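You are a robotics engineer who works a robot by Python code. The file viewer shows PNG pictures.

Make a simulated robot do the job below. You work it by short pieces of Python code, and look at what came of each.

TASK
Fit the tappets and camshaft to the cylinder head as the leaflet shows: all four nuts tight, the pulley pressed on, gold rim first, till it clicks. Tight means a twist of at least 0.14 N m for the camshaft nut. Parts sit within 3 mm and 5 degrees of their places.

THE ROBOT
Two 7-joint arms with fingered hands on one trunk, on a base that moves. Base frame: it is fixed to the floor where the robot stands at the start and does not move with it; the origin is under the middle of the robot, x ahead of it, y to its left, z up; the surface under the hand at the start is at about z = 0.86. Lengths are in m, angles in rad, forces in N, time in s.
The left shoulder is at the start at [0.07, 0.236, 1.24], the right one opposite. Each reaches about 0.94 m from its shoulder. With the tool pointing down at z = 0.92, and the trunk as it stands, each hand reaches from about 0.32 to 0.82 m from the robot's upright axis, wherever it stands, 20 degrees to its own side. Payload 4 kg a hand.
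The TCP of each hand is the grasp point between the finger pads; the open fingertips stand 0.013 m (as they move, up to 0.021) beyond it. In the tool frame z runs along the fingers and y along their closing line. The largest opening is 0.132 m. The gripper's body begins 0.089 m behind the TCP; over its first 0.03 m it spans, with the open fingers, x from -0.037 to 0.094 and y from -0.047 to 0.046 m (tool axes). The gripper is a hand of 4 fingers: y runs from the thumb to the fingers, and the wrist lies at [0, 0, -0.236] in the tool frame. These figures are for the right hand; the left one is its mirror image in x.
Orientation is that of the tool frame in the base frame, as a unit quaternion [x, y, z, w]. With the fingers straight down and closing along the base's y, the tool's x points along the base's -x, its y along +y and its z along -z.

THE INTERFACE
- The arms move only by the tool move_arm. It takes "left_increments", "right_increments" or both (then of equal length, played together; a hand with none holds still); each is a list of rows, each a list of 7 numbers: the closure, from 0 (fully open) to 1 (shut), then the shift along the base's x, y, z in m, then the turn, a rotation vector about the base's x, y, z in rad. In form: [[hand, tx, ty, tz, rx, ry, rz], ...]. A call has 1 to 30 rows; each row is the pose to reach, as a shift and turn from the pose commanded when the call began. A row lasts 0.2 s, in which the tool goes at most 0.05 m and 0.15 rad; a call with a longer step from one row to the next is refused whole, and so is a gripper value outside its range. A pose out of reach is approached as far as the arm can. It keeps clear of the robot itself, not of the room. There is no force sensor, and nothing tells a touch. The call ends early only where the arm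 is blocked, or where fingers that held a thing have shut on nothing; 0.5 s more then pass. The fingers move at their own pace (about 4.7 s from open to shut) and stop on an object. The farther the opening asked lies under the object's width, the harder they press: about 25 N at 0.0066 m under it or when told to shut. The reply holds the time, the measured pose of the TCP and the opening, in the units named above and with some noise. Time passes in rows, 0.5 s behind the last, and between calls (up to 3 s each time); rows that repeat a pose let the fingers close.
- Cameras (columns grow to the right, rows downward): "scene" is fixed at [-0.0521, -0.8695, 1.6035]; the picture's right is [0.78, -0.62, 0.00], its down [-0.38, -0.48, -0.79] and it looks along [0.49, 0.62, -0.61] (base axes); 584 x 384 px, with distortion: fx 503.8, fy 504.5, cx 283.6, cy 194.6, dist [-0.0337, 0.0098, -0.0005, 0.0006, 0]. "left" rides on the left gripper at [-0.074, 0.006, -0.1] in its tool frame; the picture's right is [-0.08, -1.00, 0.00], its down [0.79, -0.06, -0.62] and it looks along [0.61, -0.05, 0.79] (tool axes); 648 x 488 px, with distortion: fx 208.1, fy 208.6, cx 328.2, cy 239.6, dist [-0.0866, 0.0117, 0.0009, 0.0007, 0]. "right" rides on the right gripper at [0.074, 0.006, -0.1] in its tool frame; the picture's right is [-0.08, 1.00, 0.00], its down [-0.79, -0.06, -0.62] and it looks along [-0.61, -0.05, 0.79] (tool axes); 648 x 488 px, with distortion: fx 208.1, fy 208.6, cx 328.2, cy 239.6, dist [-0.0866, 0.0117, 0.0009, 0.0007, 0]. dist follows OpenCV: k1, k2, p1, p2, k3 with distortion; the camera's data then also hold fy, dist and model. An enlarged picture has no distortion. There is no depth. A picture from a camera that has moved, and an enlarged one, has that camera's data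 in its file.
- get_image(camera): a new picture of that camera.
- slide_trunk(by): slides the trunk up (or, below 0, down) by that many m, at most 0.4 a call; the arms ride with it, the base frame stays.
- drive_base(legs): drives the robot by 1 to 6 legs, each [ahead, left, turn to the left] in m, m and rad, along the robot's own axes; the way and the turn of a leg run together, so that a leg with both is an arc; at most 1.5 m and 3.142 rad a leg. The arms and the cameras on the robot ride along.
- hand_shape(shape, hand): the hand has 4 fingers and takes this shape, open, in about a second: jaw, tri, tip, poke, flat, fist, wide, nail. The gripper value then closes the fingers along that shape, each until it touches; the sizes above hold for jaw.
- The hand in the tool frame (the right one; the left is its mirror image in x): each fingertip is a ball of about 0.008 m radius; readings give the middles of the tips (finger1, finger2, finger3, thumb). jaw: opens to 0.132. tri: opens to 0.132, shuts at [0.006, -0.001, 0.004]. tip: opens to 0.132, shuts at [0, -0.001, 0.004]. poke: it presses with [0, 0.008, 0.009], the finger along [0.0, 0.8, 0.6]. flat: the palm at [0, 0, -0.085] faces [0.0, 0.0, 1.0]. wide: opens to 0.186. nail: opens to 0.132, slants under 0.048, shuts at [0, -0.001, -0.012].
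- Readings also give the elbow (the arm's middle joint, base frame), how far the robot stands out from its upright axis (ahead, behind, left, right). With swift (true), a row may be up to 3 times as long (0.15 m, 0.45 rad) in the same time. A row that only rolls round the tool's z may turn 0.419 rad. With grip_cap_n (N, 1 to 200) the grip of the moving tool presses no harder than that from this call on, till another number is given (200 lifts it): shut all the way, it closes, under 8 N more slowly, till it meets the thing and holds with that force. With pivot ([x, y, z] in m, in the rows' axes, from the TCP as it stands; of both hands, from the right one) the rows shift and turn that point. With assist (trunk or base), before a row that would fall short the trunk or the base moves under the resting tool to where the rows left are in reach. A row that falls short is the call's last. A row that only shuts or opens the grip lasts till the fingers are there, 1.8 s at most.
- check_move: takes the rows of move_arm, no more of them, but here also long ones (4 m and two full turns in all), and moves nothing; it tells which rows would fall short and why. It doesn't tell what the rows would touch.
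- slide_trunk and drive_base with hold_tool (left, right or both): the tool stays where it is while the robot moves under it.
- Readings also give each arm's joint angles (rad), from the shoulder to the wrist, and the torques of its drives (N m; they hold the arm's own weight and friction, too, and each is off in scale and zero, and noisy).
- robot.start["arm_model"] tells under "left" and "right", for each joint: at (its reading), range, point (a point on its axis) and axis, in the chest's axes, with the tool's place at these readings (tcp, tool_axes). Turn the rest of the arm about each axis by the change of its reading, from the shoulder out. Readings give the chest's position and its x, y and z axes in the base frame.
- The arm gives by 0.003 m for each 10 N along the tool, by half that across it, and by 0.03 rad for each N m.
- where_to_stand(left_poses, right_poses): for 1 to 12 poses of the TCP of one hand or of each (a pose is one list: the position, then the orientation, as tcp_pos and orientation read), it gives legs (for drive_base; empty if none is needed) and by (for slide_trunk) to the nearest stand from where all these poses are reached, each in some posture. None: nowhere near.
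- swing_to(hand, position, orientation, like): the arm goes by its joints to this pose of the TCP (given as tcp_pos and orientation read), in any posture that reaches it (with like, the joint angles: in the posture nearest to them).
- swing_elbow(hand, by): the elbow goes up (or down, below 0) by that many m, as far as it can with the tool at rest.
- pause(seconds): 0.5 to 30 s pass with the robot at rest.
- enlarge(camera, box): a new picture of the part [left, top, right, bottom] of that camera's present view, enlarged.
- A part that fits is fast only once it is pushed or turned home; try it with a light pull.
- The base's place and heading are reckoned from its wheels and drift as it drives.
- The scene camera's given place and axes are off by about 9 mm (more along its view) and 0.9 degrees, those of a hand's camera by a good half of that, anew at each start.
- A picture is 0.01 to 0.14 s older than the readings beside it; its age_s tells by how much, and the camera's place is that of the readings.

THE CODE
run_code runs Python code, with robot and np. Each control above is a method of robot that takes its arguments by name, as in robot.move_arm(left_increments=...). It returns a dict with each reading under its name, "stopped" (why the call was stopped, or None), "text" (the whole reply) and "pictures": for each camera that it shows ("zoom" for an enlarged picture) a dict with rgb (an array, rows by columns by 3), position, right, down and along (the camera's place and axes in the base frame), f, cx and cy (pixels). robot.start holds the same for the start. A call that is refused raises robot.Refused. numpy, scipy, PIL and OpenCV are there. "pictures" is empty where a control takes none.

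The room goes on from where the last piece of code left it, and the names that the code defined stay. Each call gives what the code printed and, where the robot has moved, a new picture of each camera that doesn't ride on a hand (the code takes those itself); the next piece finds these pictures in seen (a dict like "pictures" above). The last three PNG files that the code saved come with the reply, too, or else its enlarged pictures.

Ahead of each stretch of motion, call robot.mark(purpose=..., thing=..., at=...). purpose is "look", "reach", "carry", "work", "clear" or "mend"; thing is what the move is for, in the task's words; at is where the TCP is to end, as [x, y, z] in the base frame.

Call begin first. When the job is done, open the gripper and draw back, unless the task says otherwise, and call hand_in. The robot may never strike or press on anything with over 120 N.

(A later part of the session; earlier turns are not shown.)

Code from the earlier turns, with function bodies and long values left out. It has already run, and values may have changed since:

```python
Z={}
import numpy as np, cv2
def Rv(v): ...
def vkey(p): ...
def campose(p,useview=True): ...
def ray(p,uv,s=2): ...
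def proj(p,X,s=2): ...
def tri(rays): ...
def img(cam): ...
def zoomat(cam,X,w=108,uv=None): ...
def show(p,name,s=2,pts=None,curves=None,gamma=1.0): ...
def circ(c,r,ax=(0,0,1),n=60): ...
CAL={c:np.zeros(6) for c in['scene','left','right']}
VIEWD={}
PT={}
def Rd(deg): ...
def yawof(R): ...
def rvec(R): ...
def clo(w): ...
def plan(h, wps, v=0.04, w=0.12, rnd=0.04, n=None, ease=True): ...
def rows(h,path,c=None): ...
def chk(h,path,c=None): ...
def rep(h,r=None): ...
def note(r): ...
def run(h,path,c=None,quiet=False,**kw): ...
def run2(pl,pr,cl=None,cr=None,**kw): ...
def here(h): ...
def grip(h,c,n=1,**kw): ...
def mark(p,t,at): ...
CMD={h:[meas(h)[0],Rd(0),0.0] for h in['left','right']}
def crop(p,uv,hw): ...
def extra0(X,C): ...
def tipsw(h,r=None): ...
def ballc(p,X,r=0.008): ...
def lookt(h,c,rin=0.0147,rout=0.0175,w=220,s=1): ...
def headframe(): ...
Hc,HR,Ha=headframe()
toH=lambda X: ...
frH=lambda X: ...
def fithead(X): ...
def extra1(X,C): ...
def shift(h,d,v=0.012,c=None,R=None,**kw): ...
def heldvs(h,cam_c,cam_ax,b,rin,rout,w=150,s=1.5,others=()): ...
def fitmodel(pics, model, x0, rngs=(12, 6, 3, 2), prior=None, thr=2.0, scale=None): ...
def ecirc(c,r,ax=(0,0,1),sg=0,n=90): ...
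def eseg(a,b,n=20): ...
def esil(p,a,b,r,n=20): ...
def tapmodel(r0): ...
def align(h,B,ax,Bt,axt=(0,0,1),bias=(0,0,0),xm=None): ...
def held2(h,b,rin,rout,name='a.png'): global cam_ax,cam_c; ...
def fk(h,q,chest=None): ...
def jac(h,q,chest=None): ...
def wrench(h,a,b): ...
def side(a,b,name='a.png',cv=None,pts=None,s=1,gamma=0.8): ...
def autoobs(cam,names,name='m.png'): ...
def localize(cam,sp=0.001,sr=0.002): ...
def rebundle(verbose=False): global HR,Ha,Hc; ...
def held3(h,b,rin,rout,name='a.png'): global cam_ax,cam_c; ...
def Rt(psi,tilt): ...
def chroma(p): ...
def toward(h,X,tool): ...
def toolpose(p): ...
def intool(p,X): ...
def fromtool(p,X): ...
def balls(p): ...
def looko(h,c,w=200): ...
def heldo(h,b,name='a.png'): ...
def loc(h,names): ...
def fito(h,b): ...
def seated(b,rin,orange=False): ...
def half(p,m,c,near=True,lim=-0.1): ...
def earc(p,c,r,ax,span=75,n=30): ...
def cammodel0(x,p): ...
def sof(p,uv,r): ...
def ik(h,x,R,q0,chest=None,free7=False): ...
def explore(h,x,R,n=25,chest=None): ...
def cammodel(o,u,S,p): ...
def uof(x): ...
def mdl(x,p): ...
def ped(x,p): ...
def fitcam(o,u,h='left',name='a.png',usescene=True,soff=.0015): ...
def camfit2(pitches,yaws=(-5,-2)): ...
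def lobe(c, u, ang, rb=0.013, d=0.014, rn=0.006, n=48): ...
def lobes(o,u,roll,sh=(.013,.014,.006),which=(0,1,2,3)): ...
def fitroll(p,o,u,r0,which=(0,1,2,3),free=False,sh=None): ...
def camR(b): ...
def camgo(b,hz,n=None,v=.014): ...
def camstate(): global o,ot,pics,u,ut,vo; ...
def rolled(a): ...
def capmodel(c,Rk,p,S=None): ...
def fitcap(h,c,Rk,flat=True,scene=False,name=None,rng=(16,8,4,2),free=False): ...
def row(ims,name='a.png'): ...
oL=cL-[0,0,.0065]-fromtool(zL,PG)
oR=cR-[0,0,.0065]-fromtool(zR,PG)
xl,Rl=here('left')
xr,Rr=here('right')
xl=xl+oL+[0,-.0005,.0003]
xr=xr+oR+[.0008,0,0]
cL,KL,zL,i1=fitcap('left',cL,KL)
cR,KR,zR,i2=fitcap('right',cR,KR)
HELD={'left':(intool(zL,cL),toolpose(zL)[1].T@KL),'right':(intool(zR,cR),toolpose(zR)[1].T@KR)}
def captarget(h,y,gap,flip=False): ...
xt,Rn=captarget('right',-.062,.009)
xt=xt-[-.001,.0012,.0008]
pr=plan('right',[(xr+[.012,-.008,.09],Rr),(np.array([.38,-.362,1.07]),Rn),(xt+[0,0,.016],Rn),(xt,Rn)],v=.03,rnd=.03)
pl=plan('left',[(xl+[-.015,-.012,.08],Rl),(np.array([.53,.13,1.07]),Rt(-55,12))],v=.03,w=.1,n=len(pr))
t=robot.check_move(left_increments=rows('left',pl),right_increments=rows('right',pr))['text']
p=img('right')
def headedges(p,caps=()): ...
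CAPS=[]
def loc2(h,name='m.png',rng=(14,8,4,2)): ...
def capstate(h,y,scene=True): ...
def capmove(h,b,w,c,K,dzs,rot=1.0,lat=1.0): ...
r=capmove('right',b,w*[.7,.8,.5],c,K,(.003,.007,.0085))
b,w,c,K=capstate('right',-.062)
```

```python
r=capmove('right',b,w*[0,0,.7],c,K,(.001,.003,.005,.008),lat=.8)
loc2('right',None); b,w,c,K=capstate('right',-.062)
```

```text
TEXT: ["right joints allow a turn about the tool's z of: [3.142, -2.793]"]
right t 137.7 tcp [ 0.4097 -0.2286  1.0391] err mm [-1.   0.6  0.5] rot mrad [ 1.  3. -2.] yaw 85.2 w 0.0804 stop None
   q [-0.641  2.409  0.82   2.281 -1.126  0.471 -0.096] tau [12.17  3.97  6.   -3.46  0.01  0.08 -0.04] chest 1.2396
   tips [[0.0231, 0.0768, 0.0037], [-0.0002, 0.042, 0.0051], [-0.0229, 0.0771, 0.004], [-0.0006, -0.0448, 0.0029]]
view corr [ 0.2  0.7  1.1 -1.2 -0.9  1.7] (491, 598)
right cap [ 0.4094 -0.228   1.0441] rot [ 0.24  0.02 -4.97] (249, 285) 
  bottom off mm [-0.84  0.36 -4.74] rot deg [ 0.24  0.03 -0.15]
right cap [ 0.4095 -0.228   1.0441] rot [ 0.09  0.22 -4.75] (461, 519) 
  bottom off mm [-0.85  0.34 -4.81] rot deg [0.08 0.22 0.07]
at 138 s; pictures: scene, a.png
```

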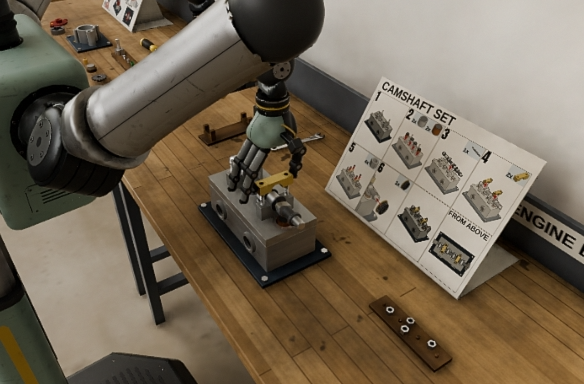

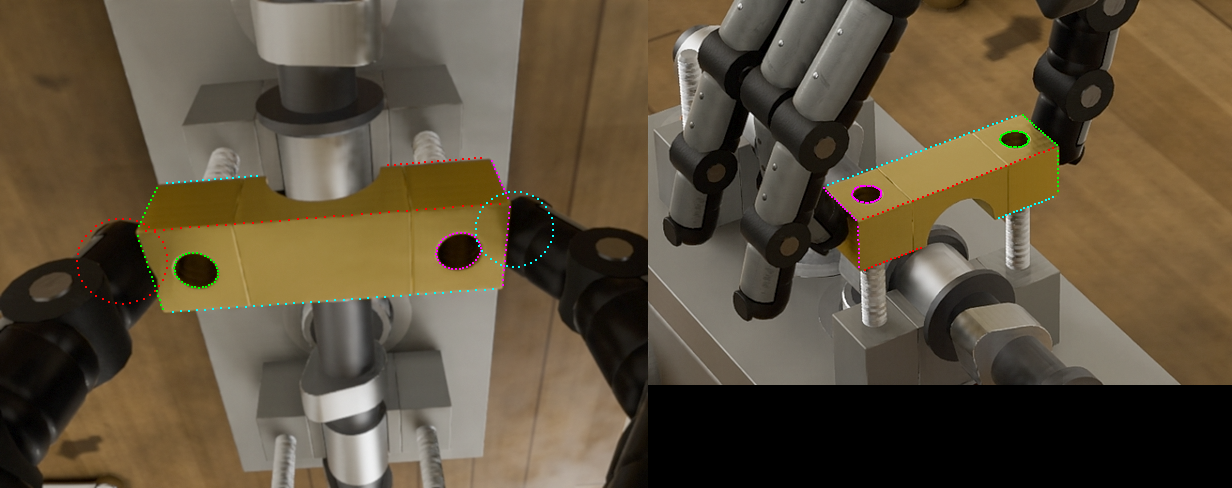

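```python
r=capmove('right',b*[1,.4,1],w*0,c,K,(.003,.009,.015,.019),lat=.7)
loc2('right',None); b,w,c,K=capstate('right',-.062,False)
assert b[2]<-.022 and np.abs(w).max()<.025
rem=b[2]+.037+.0006
r=capmove('right',b-[0,.0002,0],w*0,c,K,(rem*.25,rem*.55,rem*.85,rem),lat=.6)
loc2('right',None); b,w,c,K=capstate('right',-.062)
```

```text
TEXT: ["right joints allow a turn about the tool's z of: [3.142, -2.967]"]
right t 138.8 tcp [ 0.4097 -0.2284  1.0196] err mm [-1.6  0.9  0. ] rot mrad [-0.  7. -2.] yaw 85.2 w 0.0804 stop None
   q [-0.682  2.416  0.801  2.285 -1.098  0.419 -0.087] tau [12.77  3.97  6.28 -2.9   0.01  0.08 -0.07] chest 1.2396
   tips [[0.0231, 0.0768, 0.0037], [-0.0002, 0.042, 0.0051], [-0.0229, 0.0771, 0.004], [-0.0006, -0.0448, 0.0029]]
view corr [1.  0.3 1.8 1.1 1.4 0.5] (513, 639)
right cap [ 0.4104 -0.2276  1.0246] rot [ 0.52  0.41 -4.74] (217, 250) 
  bottom off mm [ -0.02   0.93 -24.29] rot deg [0.5  0.44 0.08]
TEXT: ["right joints allow a turn about the tool's z of: [3.142, -2.967]"]
right t 139.8 tcp [ 0.4096 -0.2268  1.0085] err mm [-1.7  3.   2.2] rot mrad [ 3.  1. -2.] yaw 85.2 w 0.0804 stop None
   q [-0.707  2.417  0.789  2.29  -1.082  0.384 -0.082] tau [11.64  4.08  4.7  -2.14 -0.03  0.27 -0.12] chest 1.2397
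   tips [[0.0231, 0.0768, 0.0037], [-0.0002, 0.042, 0.0051], [-0.0229, 0.0771, 0.004], [-0.0006, -0.0448, 0.0029]]
view corr [0.8 0.7 0.8 0.2 0.3 0.5] (465, 565)
right cap [ 0.4097 -0.2275  1.0128] rot [ 0.62  0.03 -4.83] (206, 250) 
  bottom off mm [ -0.57   1.01 -36.08] rot deg [ 0.61  0.05 -0.01]
right cap [ 0.4098 -0.2274  1.0126] rot [ 0.39  0.05 -4.68] (332, 424) 
  bottom off mm [ -0.54   1.02 -36.26] rot deg [0.38 0.07 0.14]
at 140 s; pictures: scene, a.png
```

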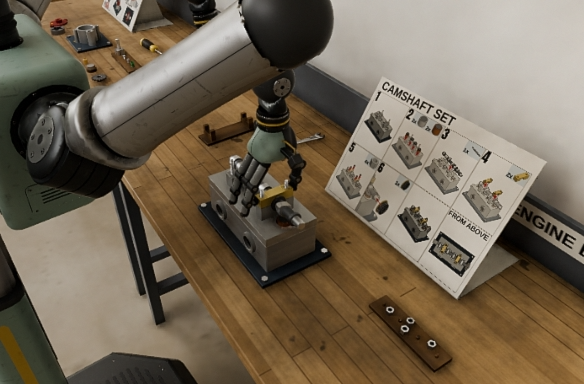

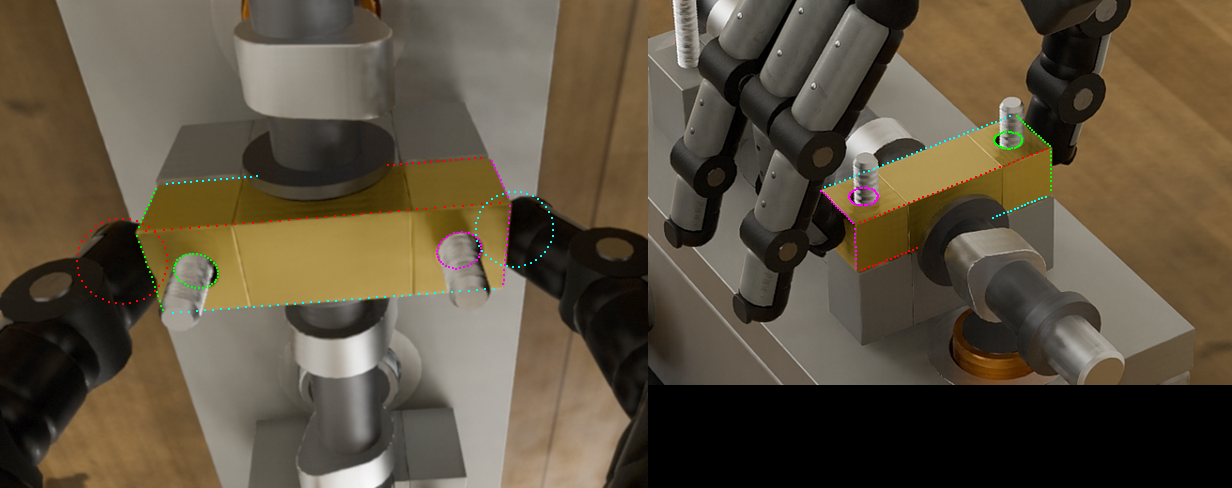

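```python
x0,R0=here('right'); mark('clear','bearing cap',x0+[0,0,.045])
r=run('right',[(x0+[0.0003,-.0005,.0005],R0),(x0+[0.0003,-.0005,.0005],R0),(x0+[0,0,.012],R0),(x0+[0,-.002,.032],R0),(x0+[0,-.008,.045],R0)],[clo(.066)]+[clo(.094)]*4)
CAPS.append(-.062)
loc2('right',None); c,K,z,ims=fitcap('right',frH([0,-.062,.0505]),HR,flat=False,scene=True); print(toH(c)); 
def hexm(c,yaw,af,hole=.0044,h=None,p=None,K=None):
    K=Rv([0,0,yaw]) if K is None else K; R_=af/np.sqrt(3)
    V=[c+K@np.array([np.cos(a),np.sin(a),0])*R_ for a in np.pi/6+np.arange(7)*np.pi/3]
    m=[eseg(.88*V[i]+.12*V[i+1],.12*V[i]+.88*V[i+1],10) for i in range(6)]
    if hole: m.append(ecirc(c,hole,K[:,2],1,40))
    return m
NUT={}
ims2=[]
for n in('n1','n2','n3','n4'):
    best=None
    for y0 in(0,15,30,45):
        x,k=fitmodel([Z['r_nuts'],Z['s_nuts']],lambda x,p:hexm(x[:3],x[3],x[4],x[5]),np.r_[PT[n],np.radians(y0),.014,.0044],rngs=(4,3,2),scale=[1e-3]*3+[.1,1e-3,1e-3])
        if best is None or k[0]>best[1][0]: best=(x,k)
    x,k=best; NUT[n]=(x[:3],x[3]); print(n,x[:3],np.degrees(x[3])%60,x[4:],k)
PEG=[tri([ray(Z['s_nuts'],a),ray(Z['r_nuts'],b)])[0] for a,b in[((317,79),(1071,518)),((481,239),(794,517)),((658,411),(515,515)),((845,593),(237,513))]]
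print(np.array(PEG)); print('tray',tri([ray(Z['s_nuts'],(823,749)),ray(Z['r_nuts'],(112,363))]),tri([ray(Z['s_nuts'],(168,93)),ray(Z['r_nuts'],(1181,369))]))
for n,(c,yw) in NUT.items():
    for j in range(3):
        a=(np.degrees(yw)%60+60*j); d=np.array([np.cos(np.radians(a)),np.sin(np.radians(a)),0])
        cl=min(np.linalg.norm((c+s*t*d-q)[:2])-rr for s in(1,-1) for t in(.015,.018,.021) for q,rr in[(q,.003) for q in PEG]+[(NUT[m][0],.008) for m in NUT if m!=n])
        print(n,'dir',round(a),'clear',round(cl*1000,1),end='; ')
    print()
row(ims)
```

```text
TEXT: ["right joints allow a turn about the tool's z of: [3.142, -2.793]"]
right t 142.0 tcp [ 0.4097 -0.2371  1.0532] err mm [-1.6  0.7  1.9] rot mrad [ 6.  4. -2.] yaw 85.2 w 0.0949 stop None
   q [-0.606  2.388  0.82   2.271 -1.155  0.504 -0.131] tau [11.23  5.4   5.89 -3.75 -0.06  0.19 -0.09] chest 1.2397
   tips [[0.0227, 0.1032, -0.0114], [-0.0005, 0.055, 0.0049], [-0.0241, 0.1033, -0.0118], [0.0002, -0.0569, 0.0043]]
view corr [-0.   1.1 -0.3 -0.1 -0.8  0.3] (537, 632)
right cap [ 0.4101 -0.2277  1.0125] rot [ 0.23 -0.16 -4.77] (372, 436) 
[-0.0002 -0.0613  0.0506]
n1 [ 0.4667 -0.5056  0.88  ] 5.495599891035831 [0.0133 0.0042] (199, 200)
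n2 [ 0.4774 -0.5457  0.8801] 51.56023742590376 [0.0133 0.0042] (200, 200)
n3 [ 0.4558 -0.5515  0.88  ] 0.03173845128601002 [0.0133 0.0042] (200, 200)
n4 [ 0.4687 -0.6016  0.88  ] 25.89013492341486 [0.0132 0.0042] (200, 200)
[[ 0.4722 -0.4855  0.8757]
 [ 0.4685 -0.5302  0.8755]
 [ 0.4646 -0.5752  0.8754]
 [ 0.4606 -0.6198  0.8756]]
tray (array([ 0.438 , -0.6352,  0.8692]), [0.07, 0.07]) (array([ 0.4528, -0.4665,  0.8679]), [0.04, 0.04])
n1 dir 5 clear 18.0; n1 dir 65 clear 0.4; n1 dir 125 clear 9.8; 
n2 dir 52 clear 5.3; n2 dir 112 clear -0.4; n2 dir 172 clear 1.0; 
n3 dir 0 clear -2.1; n3 dir 60 clear 0.8; n3 dir 120 clear 2.8; 
n4 dir 26 clear 9.9; n4 dir 86 clear 3.7; n4 dir 146 clear 16.6;
at 142 s; pictures: scene, a.png
```

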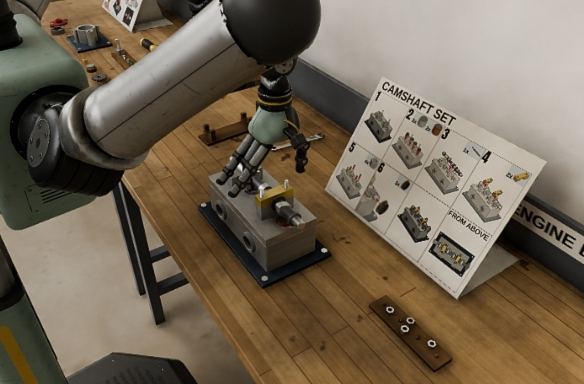

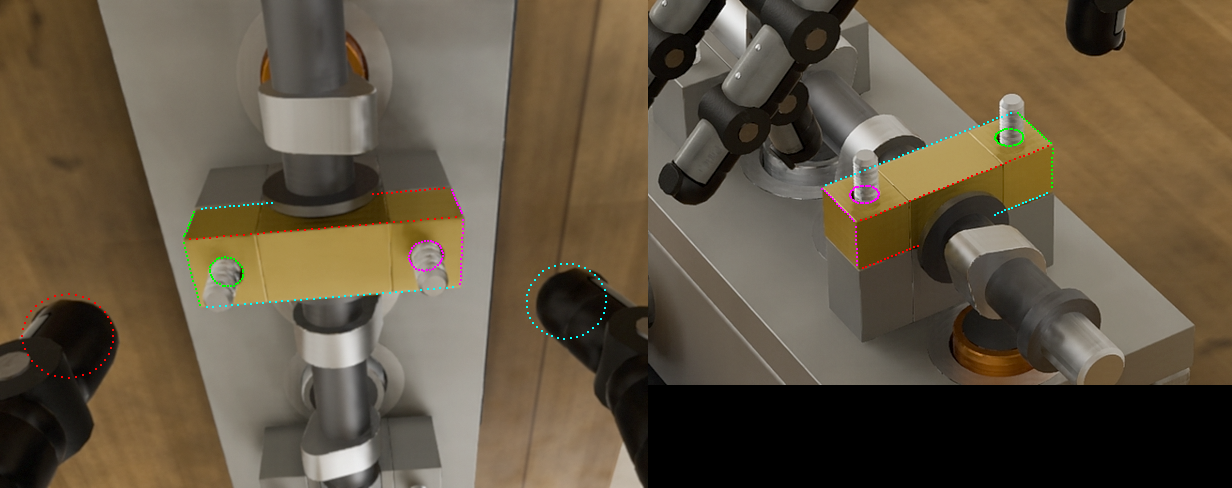

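```python
p=img('left'); c,K,z,ims=fitcap('left',fromtool(p,HELD['left'][0]),toolpose(p)[1]@HELD['left'][1],flat=False); HELD['left']=(intool(z,c),toolpose(z)[1].T@K)
xt,Rn=captarget('left',.062,.009); xt=xt-[-.0003,.0012,.0012]; print(xt,yawof(Rn))
pl=plan('left',[(xt+[0.005,.02,.02],Rn),(xt,Rn)],v=.025,w=.08,rnd=.02)
x0,R0=here('right'); Rr=Rd(95.5); gN=NUT['n1'][0]+[.001,-.001,.0005]
pr=plan('right',[(np.array([.44,-.40,1.06]),Rd(91)),(gN+[0,0,.09],Rr),(gN+[0,0,.028],Rr)],v=.036)
if len(pr)>len(pl): pl=plan('left',[(xt+[0.005,.02,.02],Rn),(xt,Rn)],v=.025,w=.08,rnd=.02,n=len(pr))
else: pr=plan('right',[(np.array([.44,-.40,1.06]),Rd(91)),(gN+[0,0,.09],Rr),(gN+[0,0,.028],Rr)],v=.036,n=len(pl))
t=robot.check_move(left_increments=rows('left',pl),right_increments=rows('right',pr))['text']; assert 'every row' in t,t
mark('carry','bearing cap',xt-[0,0,.046])
r=run2(pl,pr,None,clo(.028))
loc2('left'); b,w,c,K=capstate('left',.062)
```

```text
left cap [0.527  0.1323 1.0723] rot [-0.52  0.26 34.98] (217, 283) 
[ 0.4219 -0.1048  1.0544] -94.61370655183588
TEXT: ["left joints allow a turn about the tool's z of: [0.175, -5.934]", "right joints allow a turn about the tool's z of: [4.189, -2.094]"]
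left t 145.2 tcp [ 0.4209 -0.1047  1.0555] err mm [-1.   0.1  1.1] rot mrad [5. 2. 1.] yaw -94.6 w 0.0772 stop None
   q [ 2.128  0.11  -1.798  1.847 -1.031  0.452 -2.937] tau [16.35  3.95  8.5  -4.84  0.46 -0.12 -0.1 ] chest 1.2387
   tips [[-0.0226, 0.0829, 0.0021], [-0.0007, 0.0423, 0.0051], [0.0231, 0.0764, 0.0036], [0.0, -0.0461, 0.0047]]
right t 145.2 tcp [ 0.4666 -0.5076  0.9085] err mm [-1.1 -1.   0. ] rot mrad [ 4.  2. -1.] yaw 95.4 w 0.0281 stop None
   q [-0.682  2.117  0.209  1.742 -0.962  0.321 -1.147] tau [12.78 11.24  6.56 -2.82 -0.11  0.01 -0.1 ] chest 1.2387
   tips [[0.0232, 0.1021, -0.0115], [-0.0004, 0.0203, 0.0055], [-0.0224, 0.1024, -0.0123], [0.0001, -0.0226, 0.0038]]
view corr [-0.8  0.8  0.2  0.6 -5.8  0.2] (299, 358)
left cap [ 0.4194 -0.1018  1.0585] rot [ 0.42  0.16 -4.68] (231, 284) 
  bottom off mm [-1.57  3.01  9.58] rot deg [0.42 0.18 0.15]
left cap [ 0.4194 -0.1018  1.0585] rot [ 0.45  0.14 -4.68] (238, 288) 
  bottom off mm [-1.56  3.02  9.59] rot deg [0.44 0.15 0.15]
at 145 s; pictures: scene, m.png, a.png
```

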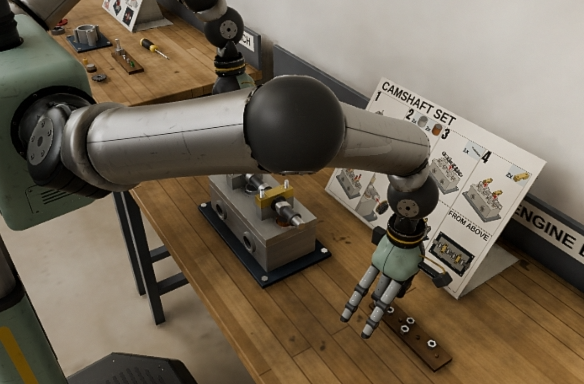

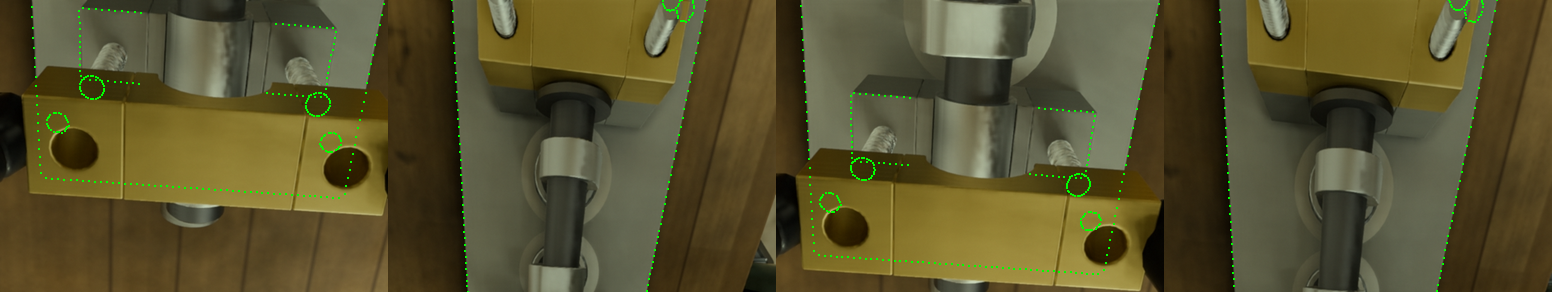

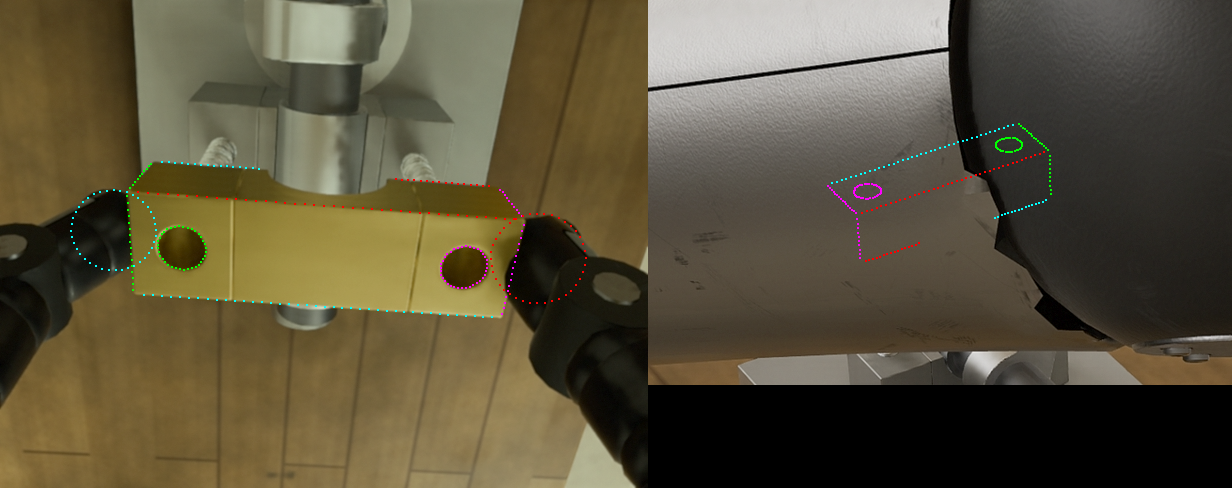

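```python
headedges0=headedges
CAPPOSE={-.062:(frH([-.0002,-.0613,.0506]),HR.copy())}
def headedges(p,caps=()):
    m=headedges0(p,caps)
    m+=[ecirc(PT[n],r_,n=60) for n,r_ in(('b1',.024),('b2',.026),('b3',.026),('b4',.024))]
    for y,(c,K) in CAPPOSE.items():
        f=lambda v:c+K@np.array(v)
        m+=[eseg(f([-.036,s*.011,0]),f([.036,s*.011,0]),30) for s in(1,-1)]+[eseg(f([s*.0379,-.01,0]),f([s*.0379,.01,0]),12) for s in(1,-1)]
    return m
loc2('left',None); b,w,c,K=capstate('left',.062,False)
r=capmove('left',b,w*0,c,K,(.003,.007,.008),lat=.9)
loc2('left',None); b,w,c,K=capstate('left',.062,False)
```

```text
view corr [ 0.2 -1.  -0.1  0.2 -0.3  1. ] (473, 618)
left cap [ 0.4198 -0.1037  1.0582] rot [ 0.42  0.42 -4.64] (230, 285) 
  bottom off mm [-1.12  1.14  9.3 ] rot deg [0.4  0.44 0.19]
TEXT: ["left joints allow a turn about the tool's z of: [0.175, -5.934]"]
left t 146.2 tcp [ 0.4229 -0.1068  1.0477] err mm [ 0.1 -0.9  1.3] rot mrad [5. 2. 1.] yaw -94.6 w 0.0772 stop None
   q [ 2.115  0.103 -1.806  1.847 -1.025  0.436 -2.937] tau [16.38  3.32  8.6  -4.2   0.43 -0.15 -0.03] chest 1.2387
   tips [[-0.0226, 0.0829, 0.0021], [-0.0007, 0.0423, 0.0051], [0.0231, 0.0764, 0.0036], [0.0, -0.0461, 0.0047]]
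view corr [ 1.6 -0.1 -0.1 -0.6  2.2  0. ] (555, 718)
left cap [ 0.4208 -0.1047  1.0507] rot [ 0.37  0.33 -4.68] (226, 288) 
  bottom off mm [-0.04  0.25  1.83] rot deg [0.35 0.35 0.14]
at 146 s; pictures: scene, a.png
```

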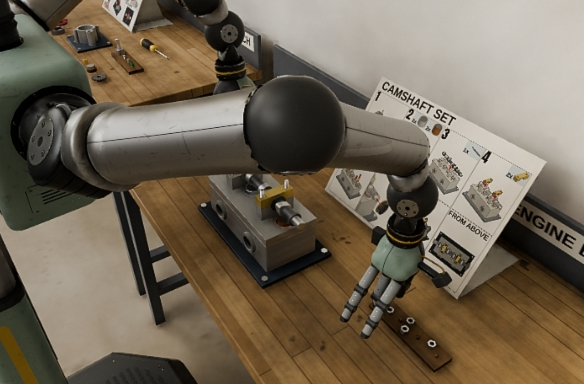

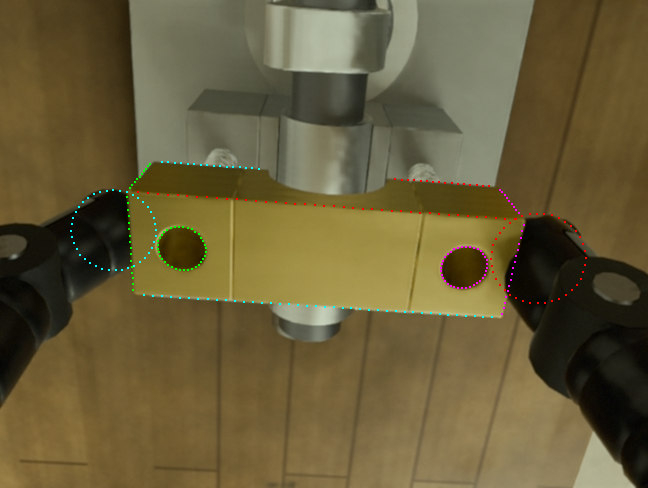

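```python
VIEWD[vkey(img('left'))]=np.zeros(6); loc2('left',None)
z=zoomat('left',frH([0,.045,.02]),170); z2=zoomat('left',frH([0,-.06,.05]),260)
E=[m[0] for m in headedges(z,CAPS)]+[circ(frH([s*.028,.062,.0304]),.004,n=20) for s in(1,-1)]
row([show(z,None,1.4,curves=[np.concatenate(E)],gamma=.8),show(z2,None,1,curves=[np.concatenate(E)],gamma=.8)])
```

```text
view corr [ 1.6 -0.1 -0.1 -0.6  2.3 -0.1] (549, 717)
at 146 s; pictures: a.png
```

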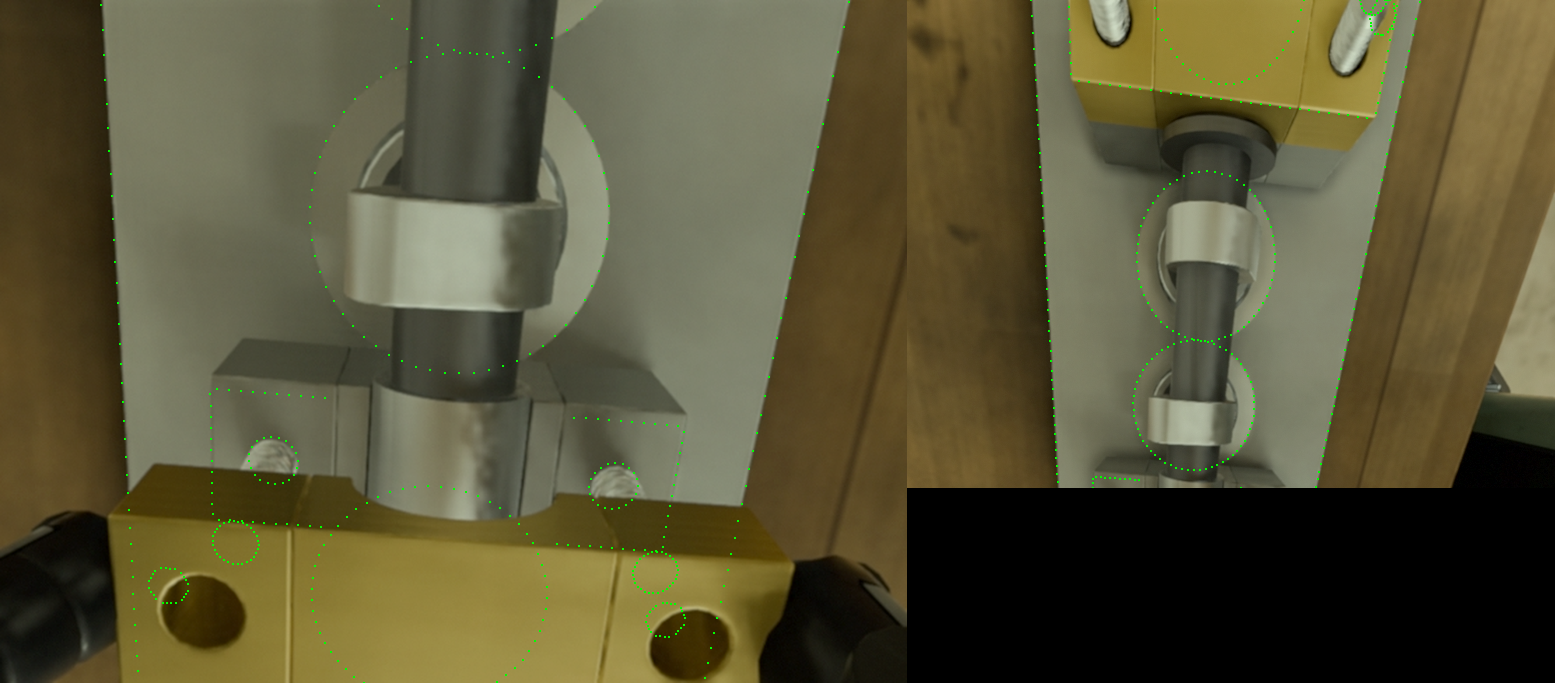

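```python
headedges1=headedges
def headedges(p,caps=()):
    m=headedges1(p,list(caps)+[.062])
    y=.062
    m+=[eseg(frH([s*.037,y+e*.013,.0302]),frH([s*.02,y+e*.013,.0302]),10) for s in(1,-1) for e in(1,-1)]
    return m
r=capmove('left',b,w*0,c,K,(.001,.0035,.007),lat=.8)
loc2('left',None); b,w,c,K=capstate('left',.062,False)
assert b[2]<-.0035 and np.abs(w).max()<.025
r=capmove('left',b,w*0,c,K,(.003,.009,.016,.021),lat=.6)
loc2('left',None); b,w,c,K=capstate('left',.062,False)
assert b[2]<-.023 and np.abs(w).max()<.025
rem=b[2]+.0365+.0008
r=capmove('left',b,w*0,c,K,(rem*.35,rem*.75,rem),lat=.6)
loc2('left',None); b,w,c,K=capstate('left',.062)
```

```text
TEXT: ["left joints allow a turn about the tool's z of: [0.175, -5.934]"]
left t 147.9 tcp [ 0.4215 -0.1048  1.04  ] err mm [-1.3  1.3  0.6] rot mrad [5. 2. 1.] yaw -94.6 w 0.0773 stop None
   q [ 2.103  0.103 -1.813  1.854 -1.019  0.419 -2.936] tau [16.13  3.37  8.19 -3.65  0.41 -0.07 -0.03] chest 1.2387
   tips [[-0.0226, 0.0829, 0.0021], [-0.0007, 0.0423, 0.0051], [0.0231, 0.0764, 0.0036], [0.0004, -0.0459, 0.0026]]
view corr [ 0.6  1.  -0.  -4.2 -1.3 -0.7] (395, 473)
left cap [ 0.4198 -0.1036  1.0429] rot [-0.2   0.1  -4.74] (218, 281) 
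  bottom off mm [-1.    1.07 -5.94] rot deg [-0.2   0.09  0.09]
TEXT: ["left joints allow a turn about the tool's z of: [0.175, -6.109]"]
left t 149.2 tcp [ 0.4226 -0.1055  1.0181] err mm [-0.7  1.3 -0.3] rot mrad [5. 2. 1.] yaw -94.6 w 0.0773 stop None
   q [ 2.068  0.096 -1.838  1.859 -1.002  0.375 -2.937] tau [17.09  3.37  8.52 -3.7   0.52 -0.17  0.04] chest 1.2387
   tips [[-0.0226, 0.0829, 0.0021], [-0.0007, 0.0423, 0.0051], [0.0231, 0.0764, 0.0036], [0.0004, -0.0459, 0.0026]]
view corr [ 0.   0.3 -0.2  1.5  2.3  0.4] (512, 592)
left cap [ 0.4206 -0.1042  1.0224] rot [ 0.48  0.63 -4.57] (198, 246) 
  bottom off mm [ -0.29   0.75 -26.45] rot deg [0.46 0.65 0.26]
TEXT: ["left joints allow a turn about the tool's z of: [0.175, -6.109]"]
left t 150.0 tcp [ 0.4214 -0.1047  1.01  ] err mm [-2.1  2.6  2.4] rot mrad [ 2. -1.  1.] yaw -94.5 w 0.0773 stop None
   q [ 2.053  0.091 -1.85   1.861 -0.993  0.354 -2.937] tau [15.96  2.99  8.06 -3.29  0.48  0.03 -0.01] chest 1.2388
   tips [[-0.0226, 0.0829, 0.0021], [-0.0007, 0.0423, 0.0051], [0.0231, 0.0764, 0.0036], [0.0004, -0.0459, 0.0026]]
view corr [ 0.2 -0.2  0.3  1.1  3.4 -1.1] (372, 445)
left cap [ 0.4203 -0.1045  1.0128] rot [-0.15  0.45 -4.56] (187, 248) 
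  bottom off mm [ -0.57   0.25 -36.09] rot deg [-0.17  0.45  0.26]
left cap [ 0.4203 -0.1045  1.0128] rot [-0.16  0.7  -4.43] (208, 283) 
  bottom off mm [ -0.58   0.24 -36.04] rot deg [-0.19  0.69  0.39]
at 150 s; pictures: scene, a.png
```

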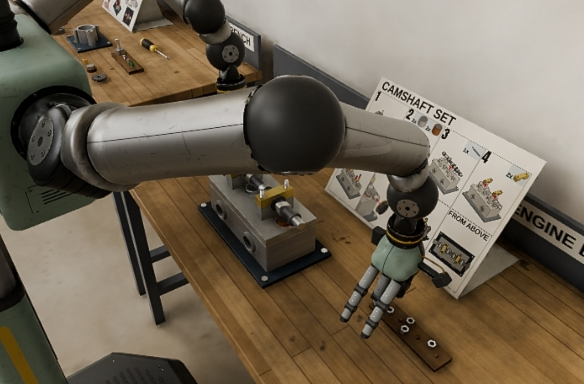

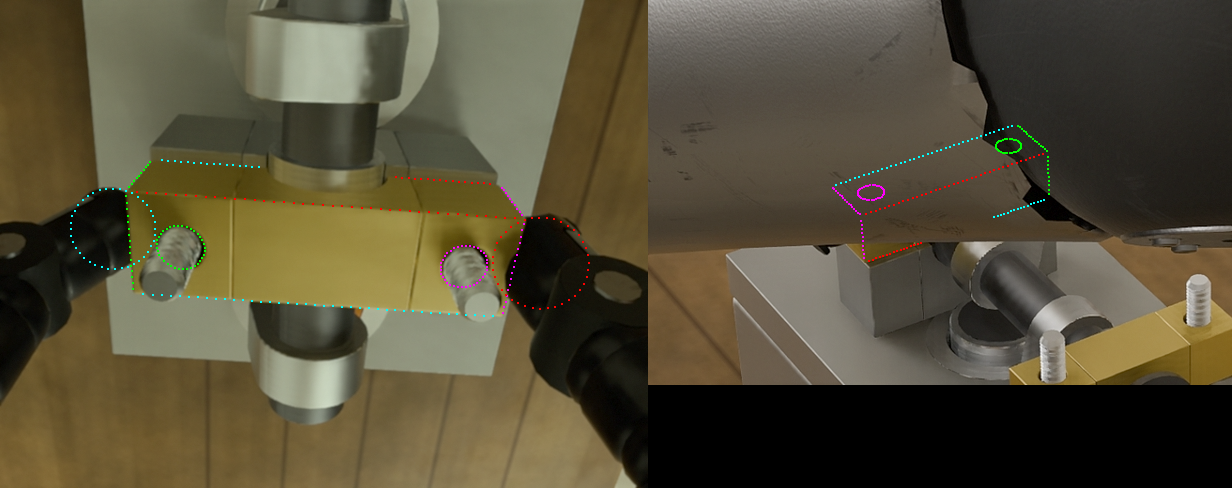

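```python
x0,R0=here('left'); mark('clear','bearing cap',x0+[0,0.012,.045])
r=run('left',[(x0+[0.0003,0,.0007],R0),(x0+[0.0003,0,.0007],R0),(x0+[0,0,.012],R0),(x0+[0,.003,.032],R0),(x0+[0.002,.012,.045],Rt(-90,12))],[clo(.066)]+[clo(.094)]*4)
CAPS.append(.062)
loc2('left',None); c,K,z,ims=fitcap('left',frH([0,.062,.0505]),HR,flat=False); print(toH(c)); CAPPOSE[.062]=(c,K); row(ims)
PT['pul']=tri([ray(Z['r_far'],(925,640)),ray(Z['s_pul'],(587,268))])[0]; print(PT['pul'])
for tl in(14,18,22,26):
    Ra=Rt(0,tl); print(tl,chk('left',[(np.array([.55,.1,1.07]),Rt(-50,tl)),(PT['pul']+[-.03,-.02,.09],Ra),(PT['pul'],Ra)])[:130])
```

```text
TEXT: ["left joints allow a turn about the tool's z of: [0.175, -5.934]"]
left t 152.3 tcp [ 0.4234 -0.0934  1.0529] err mm [-2.1  1.9  0.3] rot mrad [-0.  3.  1.] yaw -89.9 w 0.0952 stop None
   q [ 2.117  0.147 -1.791  1.88  -1.042  0.426 -2.866] tau [16.92  1.77  7.95 -3.99  0.27 -0.05 -0.06] chest 1.2387
   tips [[-0.0234, 0.0989, -0.009], [0.0003, 0.0542, 0.0058], [0.0233, 0.1027, -0.012], [-0.0004, -0.0574, 0.0045]]
view corr [-0.2  1.9 -0.6  0.4  2.7 -2.3] (680, 823)
left cap [ 0.4206 -0.1047  1.0122] rot [-0.11  0.62 -4.53] (212, 273) 
[-0.0001  0.0621  0.0503]
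[0.7929 0.319  0.8836]
14 every row is in reach
18 every row is in reach
22 every row is in reach
26 every row is in reach
at 152 s; pictures: scene, a.png
```

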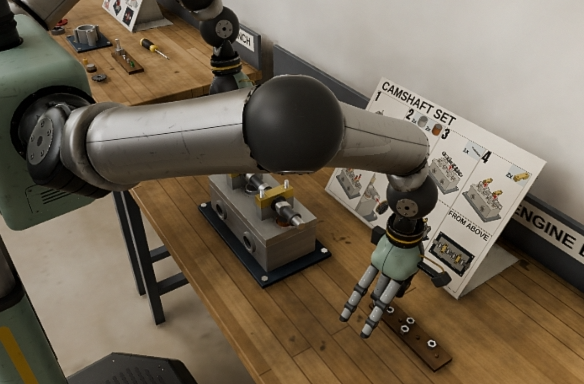

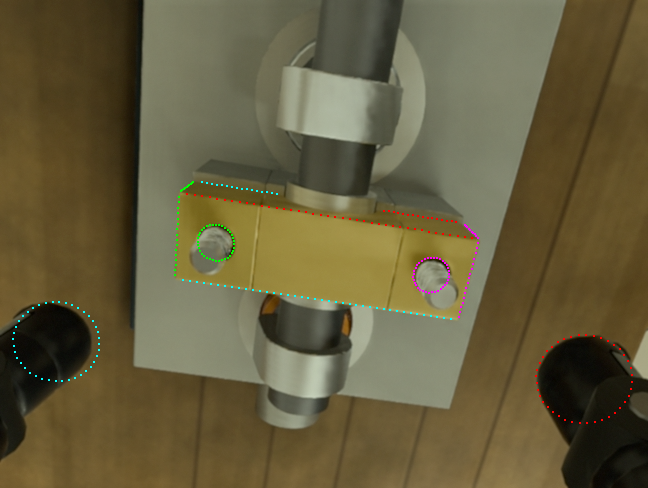

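```python
Ra=Rt(-3,18); gP=PT['pul']+[0,0,-.004]
path=plan('left',[(np.array([.55,.1,1.07]),Rt(-52,15)),(gP+[-.03,-.02,.11],Ra),(gP+[0,0,.045],Ra)],v=.044,w=.125)
t=chk('left',path); assert 'every row' in t,t
mark('reach','pulley',gP)
r=run('left',path,clo(.075))
def fitnut(h,c,K,flat=True,scene=False,w=108,rng=(14,8,4,2),search=False,sides=True):
    z=zoomat(h,c-[0,0,.004],w); pics=[z]
    if scene: zs=zoomat('scene',c-[0,0,.005],97); zs['rs']=.35; pics.append(zs)
    def mdl(x,p):
        K_=Rv(x[3:6])@K; m=hexm(x[:3],0,.0133,.0042,K=K_)
        if sides:
            t=campose(p)[0]-x[:3]; R_=.0133/np.sqrt(3)
            for j in range(6):
                a=j*np.pi/3; nrm=K_@[np.cos(a),np.sin(a),0]
                if nrm@t>.35*np.linalg.norm(t[:2]):
                    V=[x[:3]+K_@np.array([np.cos(a+e)*R_,np.sin(a+e)*R_,-NH]) for e in(-np.pi/6,np.pi/6)]; m.append(eseg(.88*V[0]+.12*V[1],.12*V[0]+.88*V[1],6))
                else: m.append(eseg(x[:3]+[1,0,0],x[:3]+[1,1,0],6))
        return m
    best=None
    for dy in((0,20,-20) if search else (0,)):
        x,k=fitmodel(pics,mdl,np.r_[c,0,0,np.radians(dy)],rngs=rng,prior=lambda x:np.r_[rvec(Rv(x[3:6])@K@Rv([0,0,-np.arctan2(K[1,0],K[0,0])]))[:2]/(.002 if flat else .04),(x[2]-c[2])/.003],scale=[1e-3]*3+[.05]*3)
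        if best is None or k[0]>best[1][0]: best=(x,k)
    x,k=best; c=x[:3]; K2=Rv(x[3:6])@K
    print('nut',c,'yaw',round(np.degrees(np.arctan2(K2[1,0],K2[0,0])),1),'tilt',np.degrees(K2[:2,2]).round(1),k,'in tool',(intool(z,c)*1000).round(1))
    ims=[]
    for p in pics:
        cv=[m[0][::2] for m in mdl(x,p)]+(balls(p) if p['cam']==h else [])
        ims.append(show(p,None,1,curves=cv,gamma=.7) if p['cam']==h else show(crop(p,proj(p,c-[0,0,.006],1),81),None,3,curves=cv,gamma=.8))
    return c,K2,z,ims
NH=.012
c,K,z,ims=fitnut('right',NUT['n1'][0],Rv([0,0,NUT['n1'][1]]),w=150,rng=(20,10,4,2)); row(ims)
for d in([0,0,0],[0,0,-.05],[0,0,-.1]):
    print(d,[chk('right',[(np.array([.45,-.4,1.06])+d,Rd(100)),(PT[n]+[0,0,.035]+d,Rd(100)),(PT[n]+d-[0,0,.006],Rd(100))])[:110] for n in('sFL','sNL','sNR')])
```

```text
TEXT: ["left joints allow a turn about the tool's z of: [0.524, -6.283]"]
left t 156.1 tcp [0.7933 0.3219 0.9248] err mm [0.4 2.9 0.2] rot mrad [-3. -1. -3.] yaw -3.2 w 0.0765 stop None
   q [ 1.712  0.36  -2.197  0.688 -0.958  0.407 -2.683] tau [25.18 -1.15  4.83 -4.37  0.6  -0.21 -0.02] chest 1.2389
   tips [[-0.023, 0.1032, -0.013], [0.0, 0.045, 0.006], [0.0232, 0.1013, -0.0113], [-0.0001, -0.0477, 0.0037]]
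nut [ 0.4651 -0.5071  0.8793] yaw 5.4 tilt [ 0. -0.] (130, 130) in tool [-0.   0.7 30.4]
[0, 0, 0] ['right hand would fall short: row 2, 3 (row 2: joint 2, 5 at its end (1 is at the shoulder); short by 0.025 m a', 'right hand would fall short: row 2, 3 (row 2: joint 2, 5 at its end (1 is at the shoulder); short by 0.013 m a', 'every row is in reach']
[0, 0, -0.05] ['right hand would fall short: row 2, 3 (row 2: joint 1, 2 at its end (1 is at the shoulder); short by 0.022 m a', 'right hand would fall short: row 2, 3 (row 2: joint 1, 2 at its end (1 is at the shoulder); short by 0.016 m a', 'every row is in reach']
[0, 0, -0.1] ['right hand would fall short: row 2, 3 (row 2: joint 1, 2 at its end (1 is at the shoulder); short by 0.033 m a', 'right hand would fall short: row 2, 3 (row 2: joint 1, 2 at its end (1 is at the shoulder); short by 0.027 m a', 'every row is in reach']
at 156 s; pictures: scene, a.png
```

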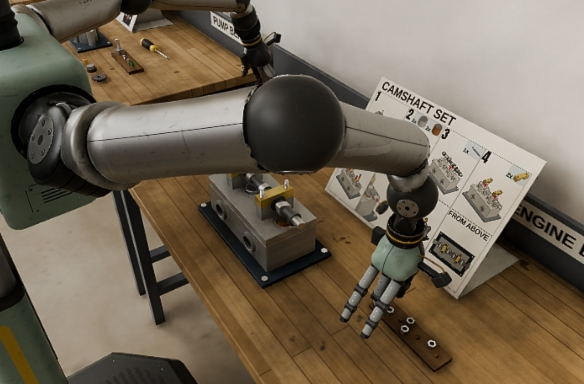

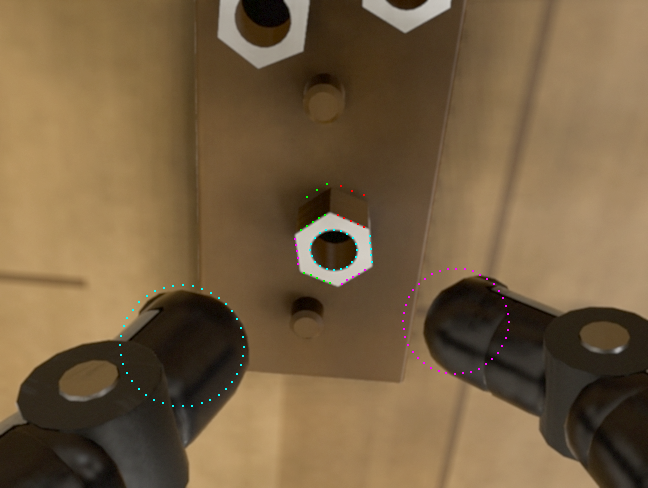

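```python
CAL['right']=CAL['right']+np.array([-.0008,-.0012,0,0,0,0])
c,K,z,ims=fitnut('right',c-[0,0,.001],K,w=150,rng=(20,10,4,2))
NG=np.array([0,0,.0012])   # nut top in tool frame
off=c-fromtool(z,NG); print(off)
x0,R0=here('right'); mark('reach','camshaft nut',x0+off)
r=run('right',[(x0+off*[a,a,b],R0) for a,b in[(.5,.25),(.9,.6),(1,.87),(1,.97)]],clo(0.024))
c,K,z,ims=fitnut('right',c,K,w=120); row(ims); off=c-fromtool(z,NG); print(off)
```

```text
nut [ 0.466  -0.5081  0.8785] yaw 5.4 tilt [ 0. -0.] (130, 130) in tool [ 1.  -0.1 31.1]
[ 0.0001 -0.0008 -0.0299]
TEXT: ["right joints allow a turn about the tool's z of: [4.189, -2.094]"]
right t 157.3 tcp [ 0.468  -0.5067  0.8829] err mm [0.2 0.8 3.5] rot mrad [ 3.  0. -1.] yaw 95.4 w 0.0243 stop None
   q [-0.773  2.103  0.239  1.721 -0.916  0.283 -1.147] tau [11.14  9.37  5.37 -1.53  0.05  0.05 -0.07] chest 1.2401
   tips [[0.0227, 0.1011, -0.0112], [0.001, 0.0187, 0.0053], [-0.023, 0.1011, -0.0099], [-0.0006, -0.0205, 0.0028]]
nut [ 0.4674 -0.508   0.8785] yaw 5.4 tilt [ 0.  -0.1] (120, 130) in tool [0.2 0.9 4.9]
[-0.0009 -0.0003 -0.0037]
at 157 s; pictures: scene, a.png
```

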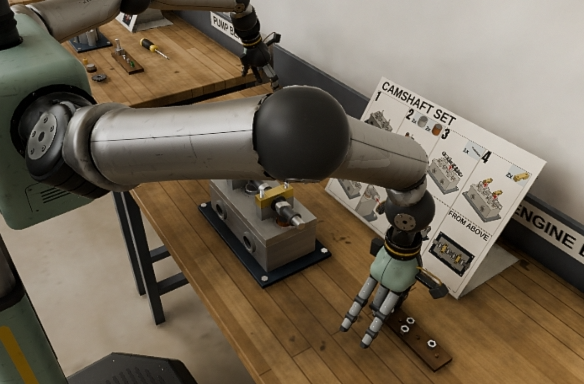

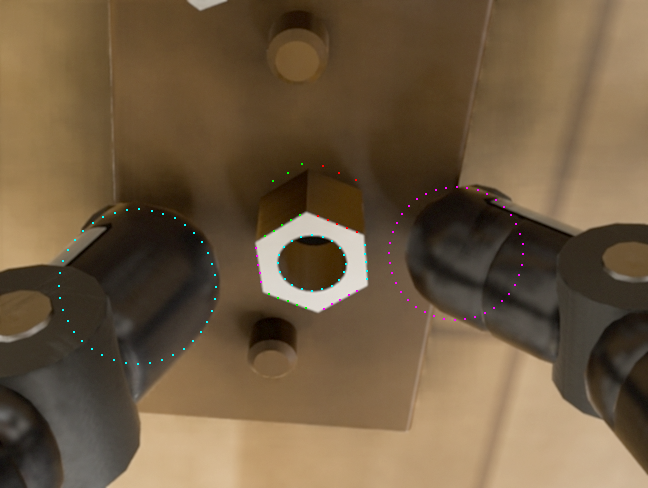

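```python
NH=.0105
x0,R0=here('right'); mark('mend','camshaft nut',x0+[0,0,.013])
r=run('right',[(x0+[-.0005,0,.007],R0),(x0+[-.0007,0,.013],R0)])
r=robot.hand_shape(shape='nail',hand='right'); note(r); CMD['right'][2]=0; rep('right')
r=grip('right',clo(.024),2)
c,K,z,ims=fitnut('right',c,K,w=150)
zs=zoomat('scene',c+[-.02,0,.02],110); row(ims+[show(zs,None,1.3,gamma=.6)])
```

```text
TEXT: ["right joints allow a turn about the tool's z of: [4.189, -2.094]"]
right t 158.1 tcp [ 0.4673 -0.5052  0.8924] err mm [ 0.2  2.3 -0. ] rot mrad [ 4.  2. -4.] yaw 95.3 w 0.0245 stop None
   q [-0.737  2.105  0.232  1.731 -0.941  0.295 -1.145] tau [11.86 11.43  6.71 -2.79 -0.07  0.13 -0.05] chest 1.2409
   tips [[0.0231, 0.101, -0.0109], [0.0001, 0.0208, 0.0053], [-0.023, 0.1011, -0.0099], [0.0001, -0.0219, 0.0038]]
right t 159.0 tcp [ 0.4677 -0.5052  0.8923] err mm [ 0.6  2.3 -0.1] rot mrad [ 4.  2. -4.] yaw 95.3 w 0.1315 stop None
   q [-0.738  2.105  0.232  1.731 -0.941  0.297 -1.145] tau [12.6  10.86  6.55 -2.58 -0.02  0.04 -0.1 ] chest 1.2409
   tips [[0.0231, 0.101, -0.0109], [0.0, 0.073, 0.0064], [-0.023, 0.1011, -0.0099], [0.0004, -0.0721, 0.005]]
TEXT: ["right joints allow a turn about the tool's z of: [4.189, -2.094]"]
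right t 162.7 tcp [ 0.4673 -0.5052  0.8927] err mm [0.2 2.3 0.3] rot mrad [ 4.  2. -4.] yaw 95.3 w 0.0229 stop None
   q [-0.735  2.105  0.232  1.735 -0.942  0.295 -1.145] tau [12.8  10.67  6.36 -2.3  -0.12  0.04 -0.04] chest 1.2409
   tips [[0.0232, 0.0984, -0.009], [-0.0001, 0.0204, -0.0112], [-0.0227, 0.0993, -0.0084], [0.0005, -0.0216, -0.012]]
nut [ 0.4662 -0.5061  0.8789] yaw 5.4 tilt [ 0.  -0.2] (131, 139) in tool [ 1.7  0.7 15.5]
at 163 s; pictures: scene, a.png
```

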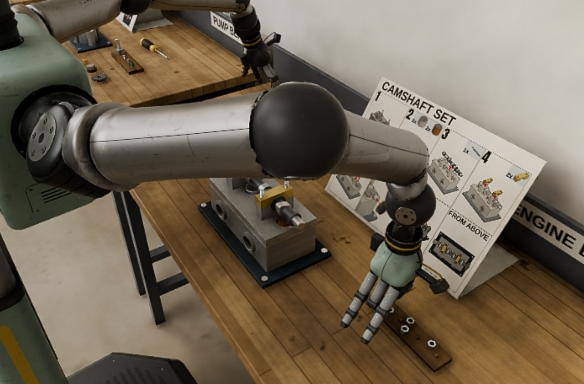

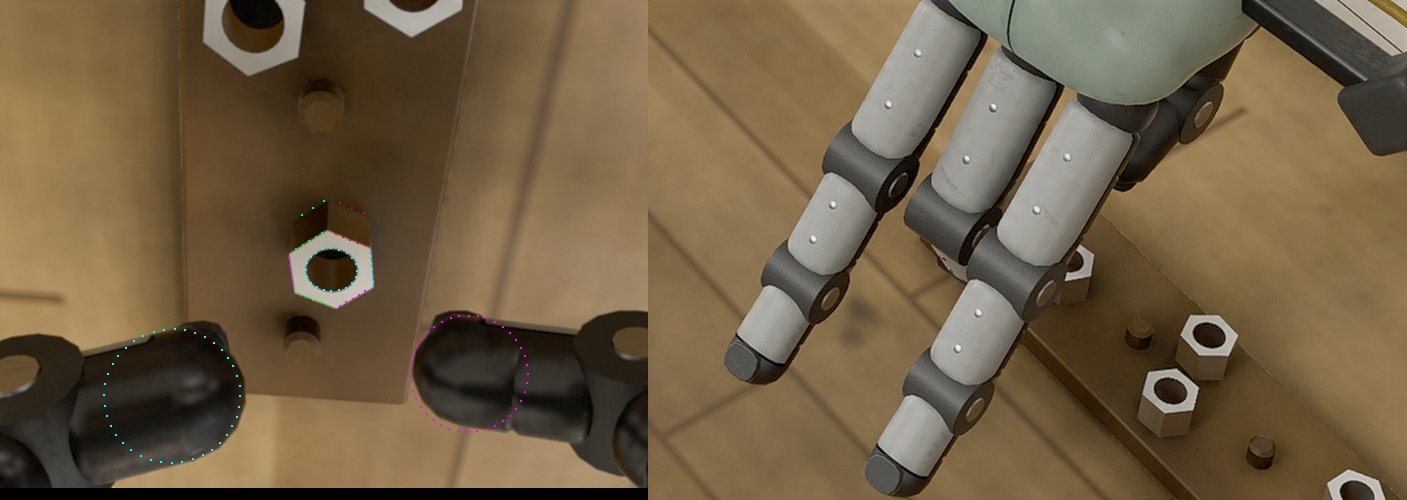

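```python
NG=np.array([0,0,-.012]); off=c-fromtool(z,NG); print(off)
x0,R0=here('right'); mark('reach','camshaft nut',x0+off)
r=run('right',[(x0+off*[a,a,b],R0) for a,b in[(.4,.25),(.7,.6),(.7,.87),(.7,1)]])
c,K,z,ims=fitnut('right',c,K,w=130); row(ims); off=c-fromtool(z,NG); print(off)
```

```text
[-0.0006 -0.0016 -0.0275]
TEXT: ["right joints allow a turn about the tool's z of: [4.189, -2.094]"]
right t 163.9 tcp [ 0.4644 -0.5076  0.867 ] err mm [-2.4  1.   2. ] rot mrad [ 4.  2. -4.] yaw 95.3 w 0.0229 stop None
   q [-0.815  2.103  0.239  1.716 -0.881  0.269 -1.14 ] tau [13.06  9.98  6.05 -2.35  0.04 -0.03 -0.12] chest 1.2409
   tips [[0.0232, 0.0984, -0.009], [-0.0001, 0.0204, -0.0112], [-0.0227, 0.0993, -0.0084], [0.0005, -0.0216, -0.012]]
nut [ 0.466  -0.505   0.8774] yaw 5.0 tilt [0. 0.] (51, 57) in tool [ -3.   -0.9 -10.5]
[ 0.0006  0.0031 -0.0015]
at 164 s; pictures: scene, a.png
```

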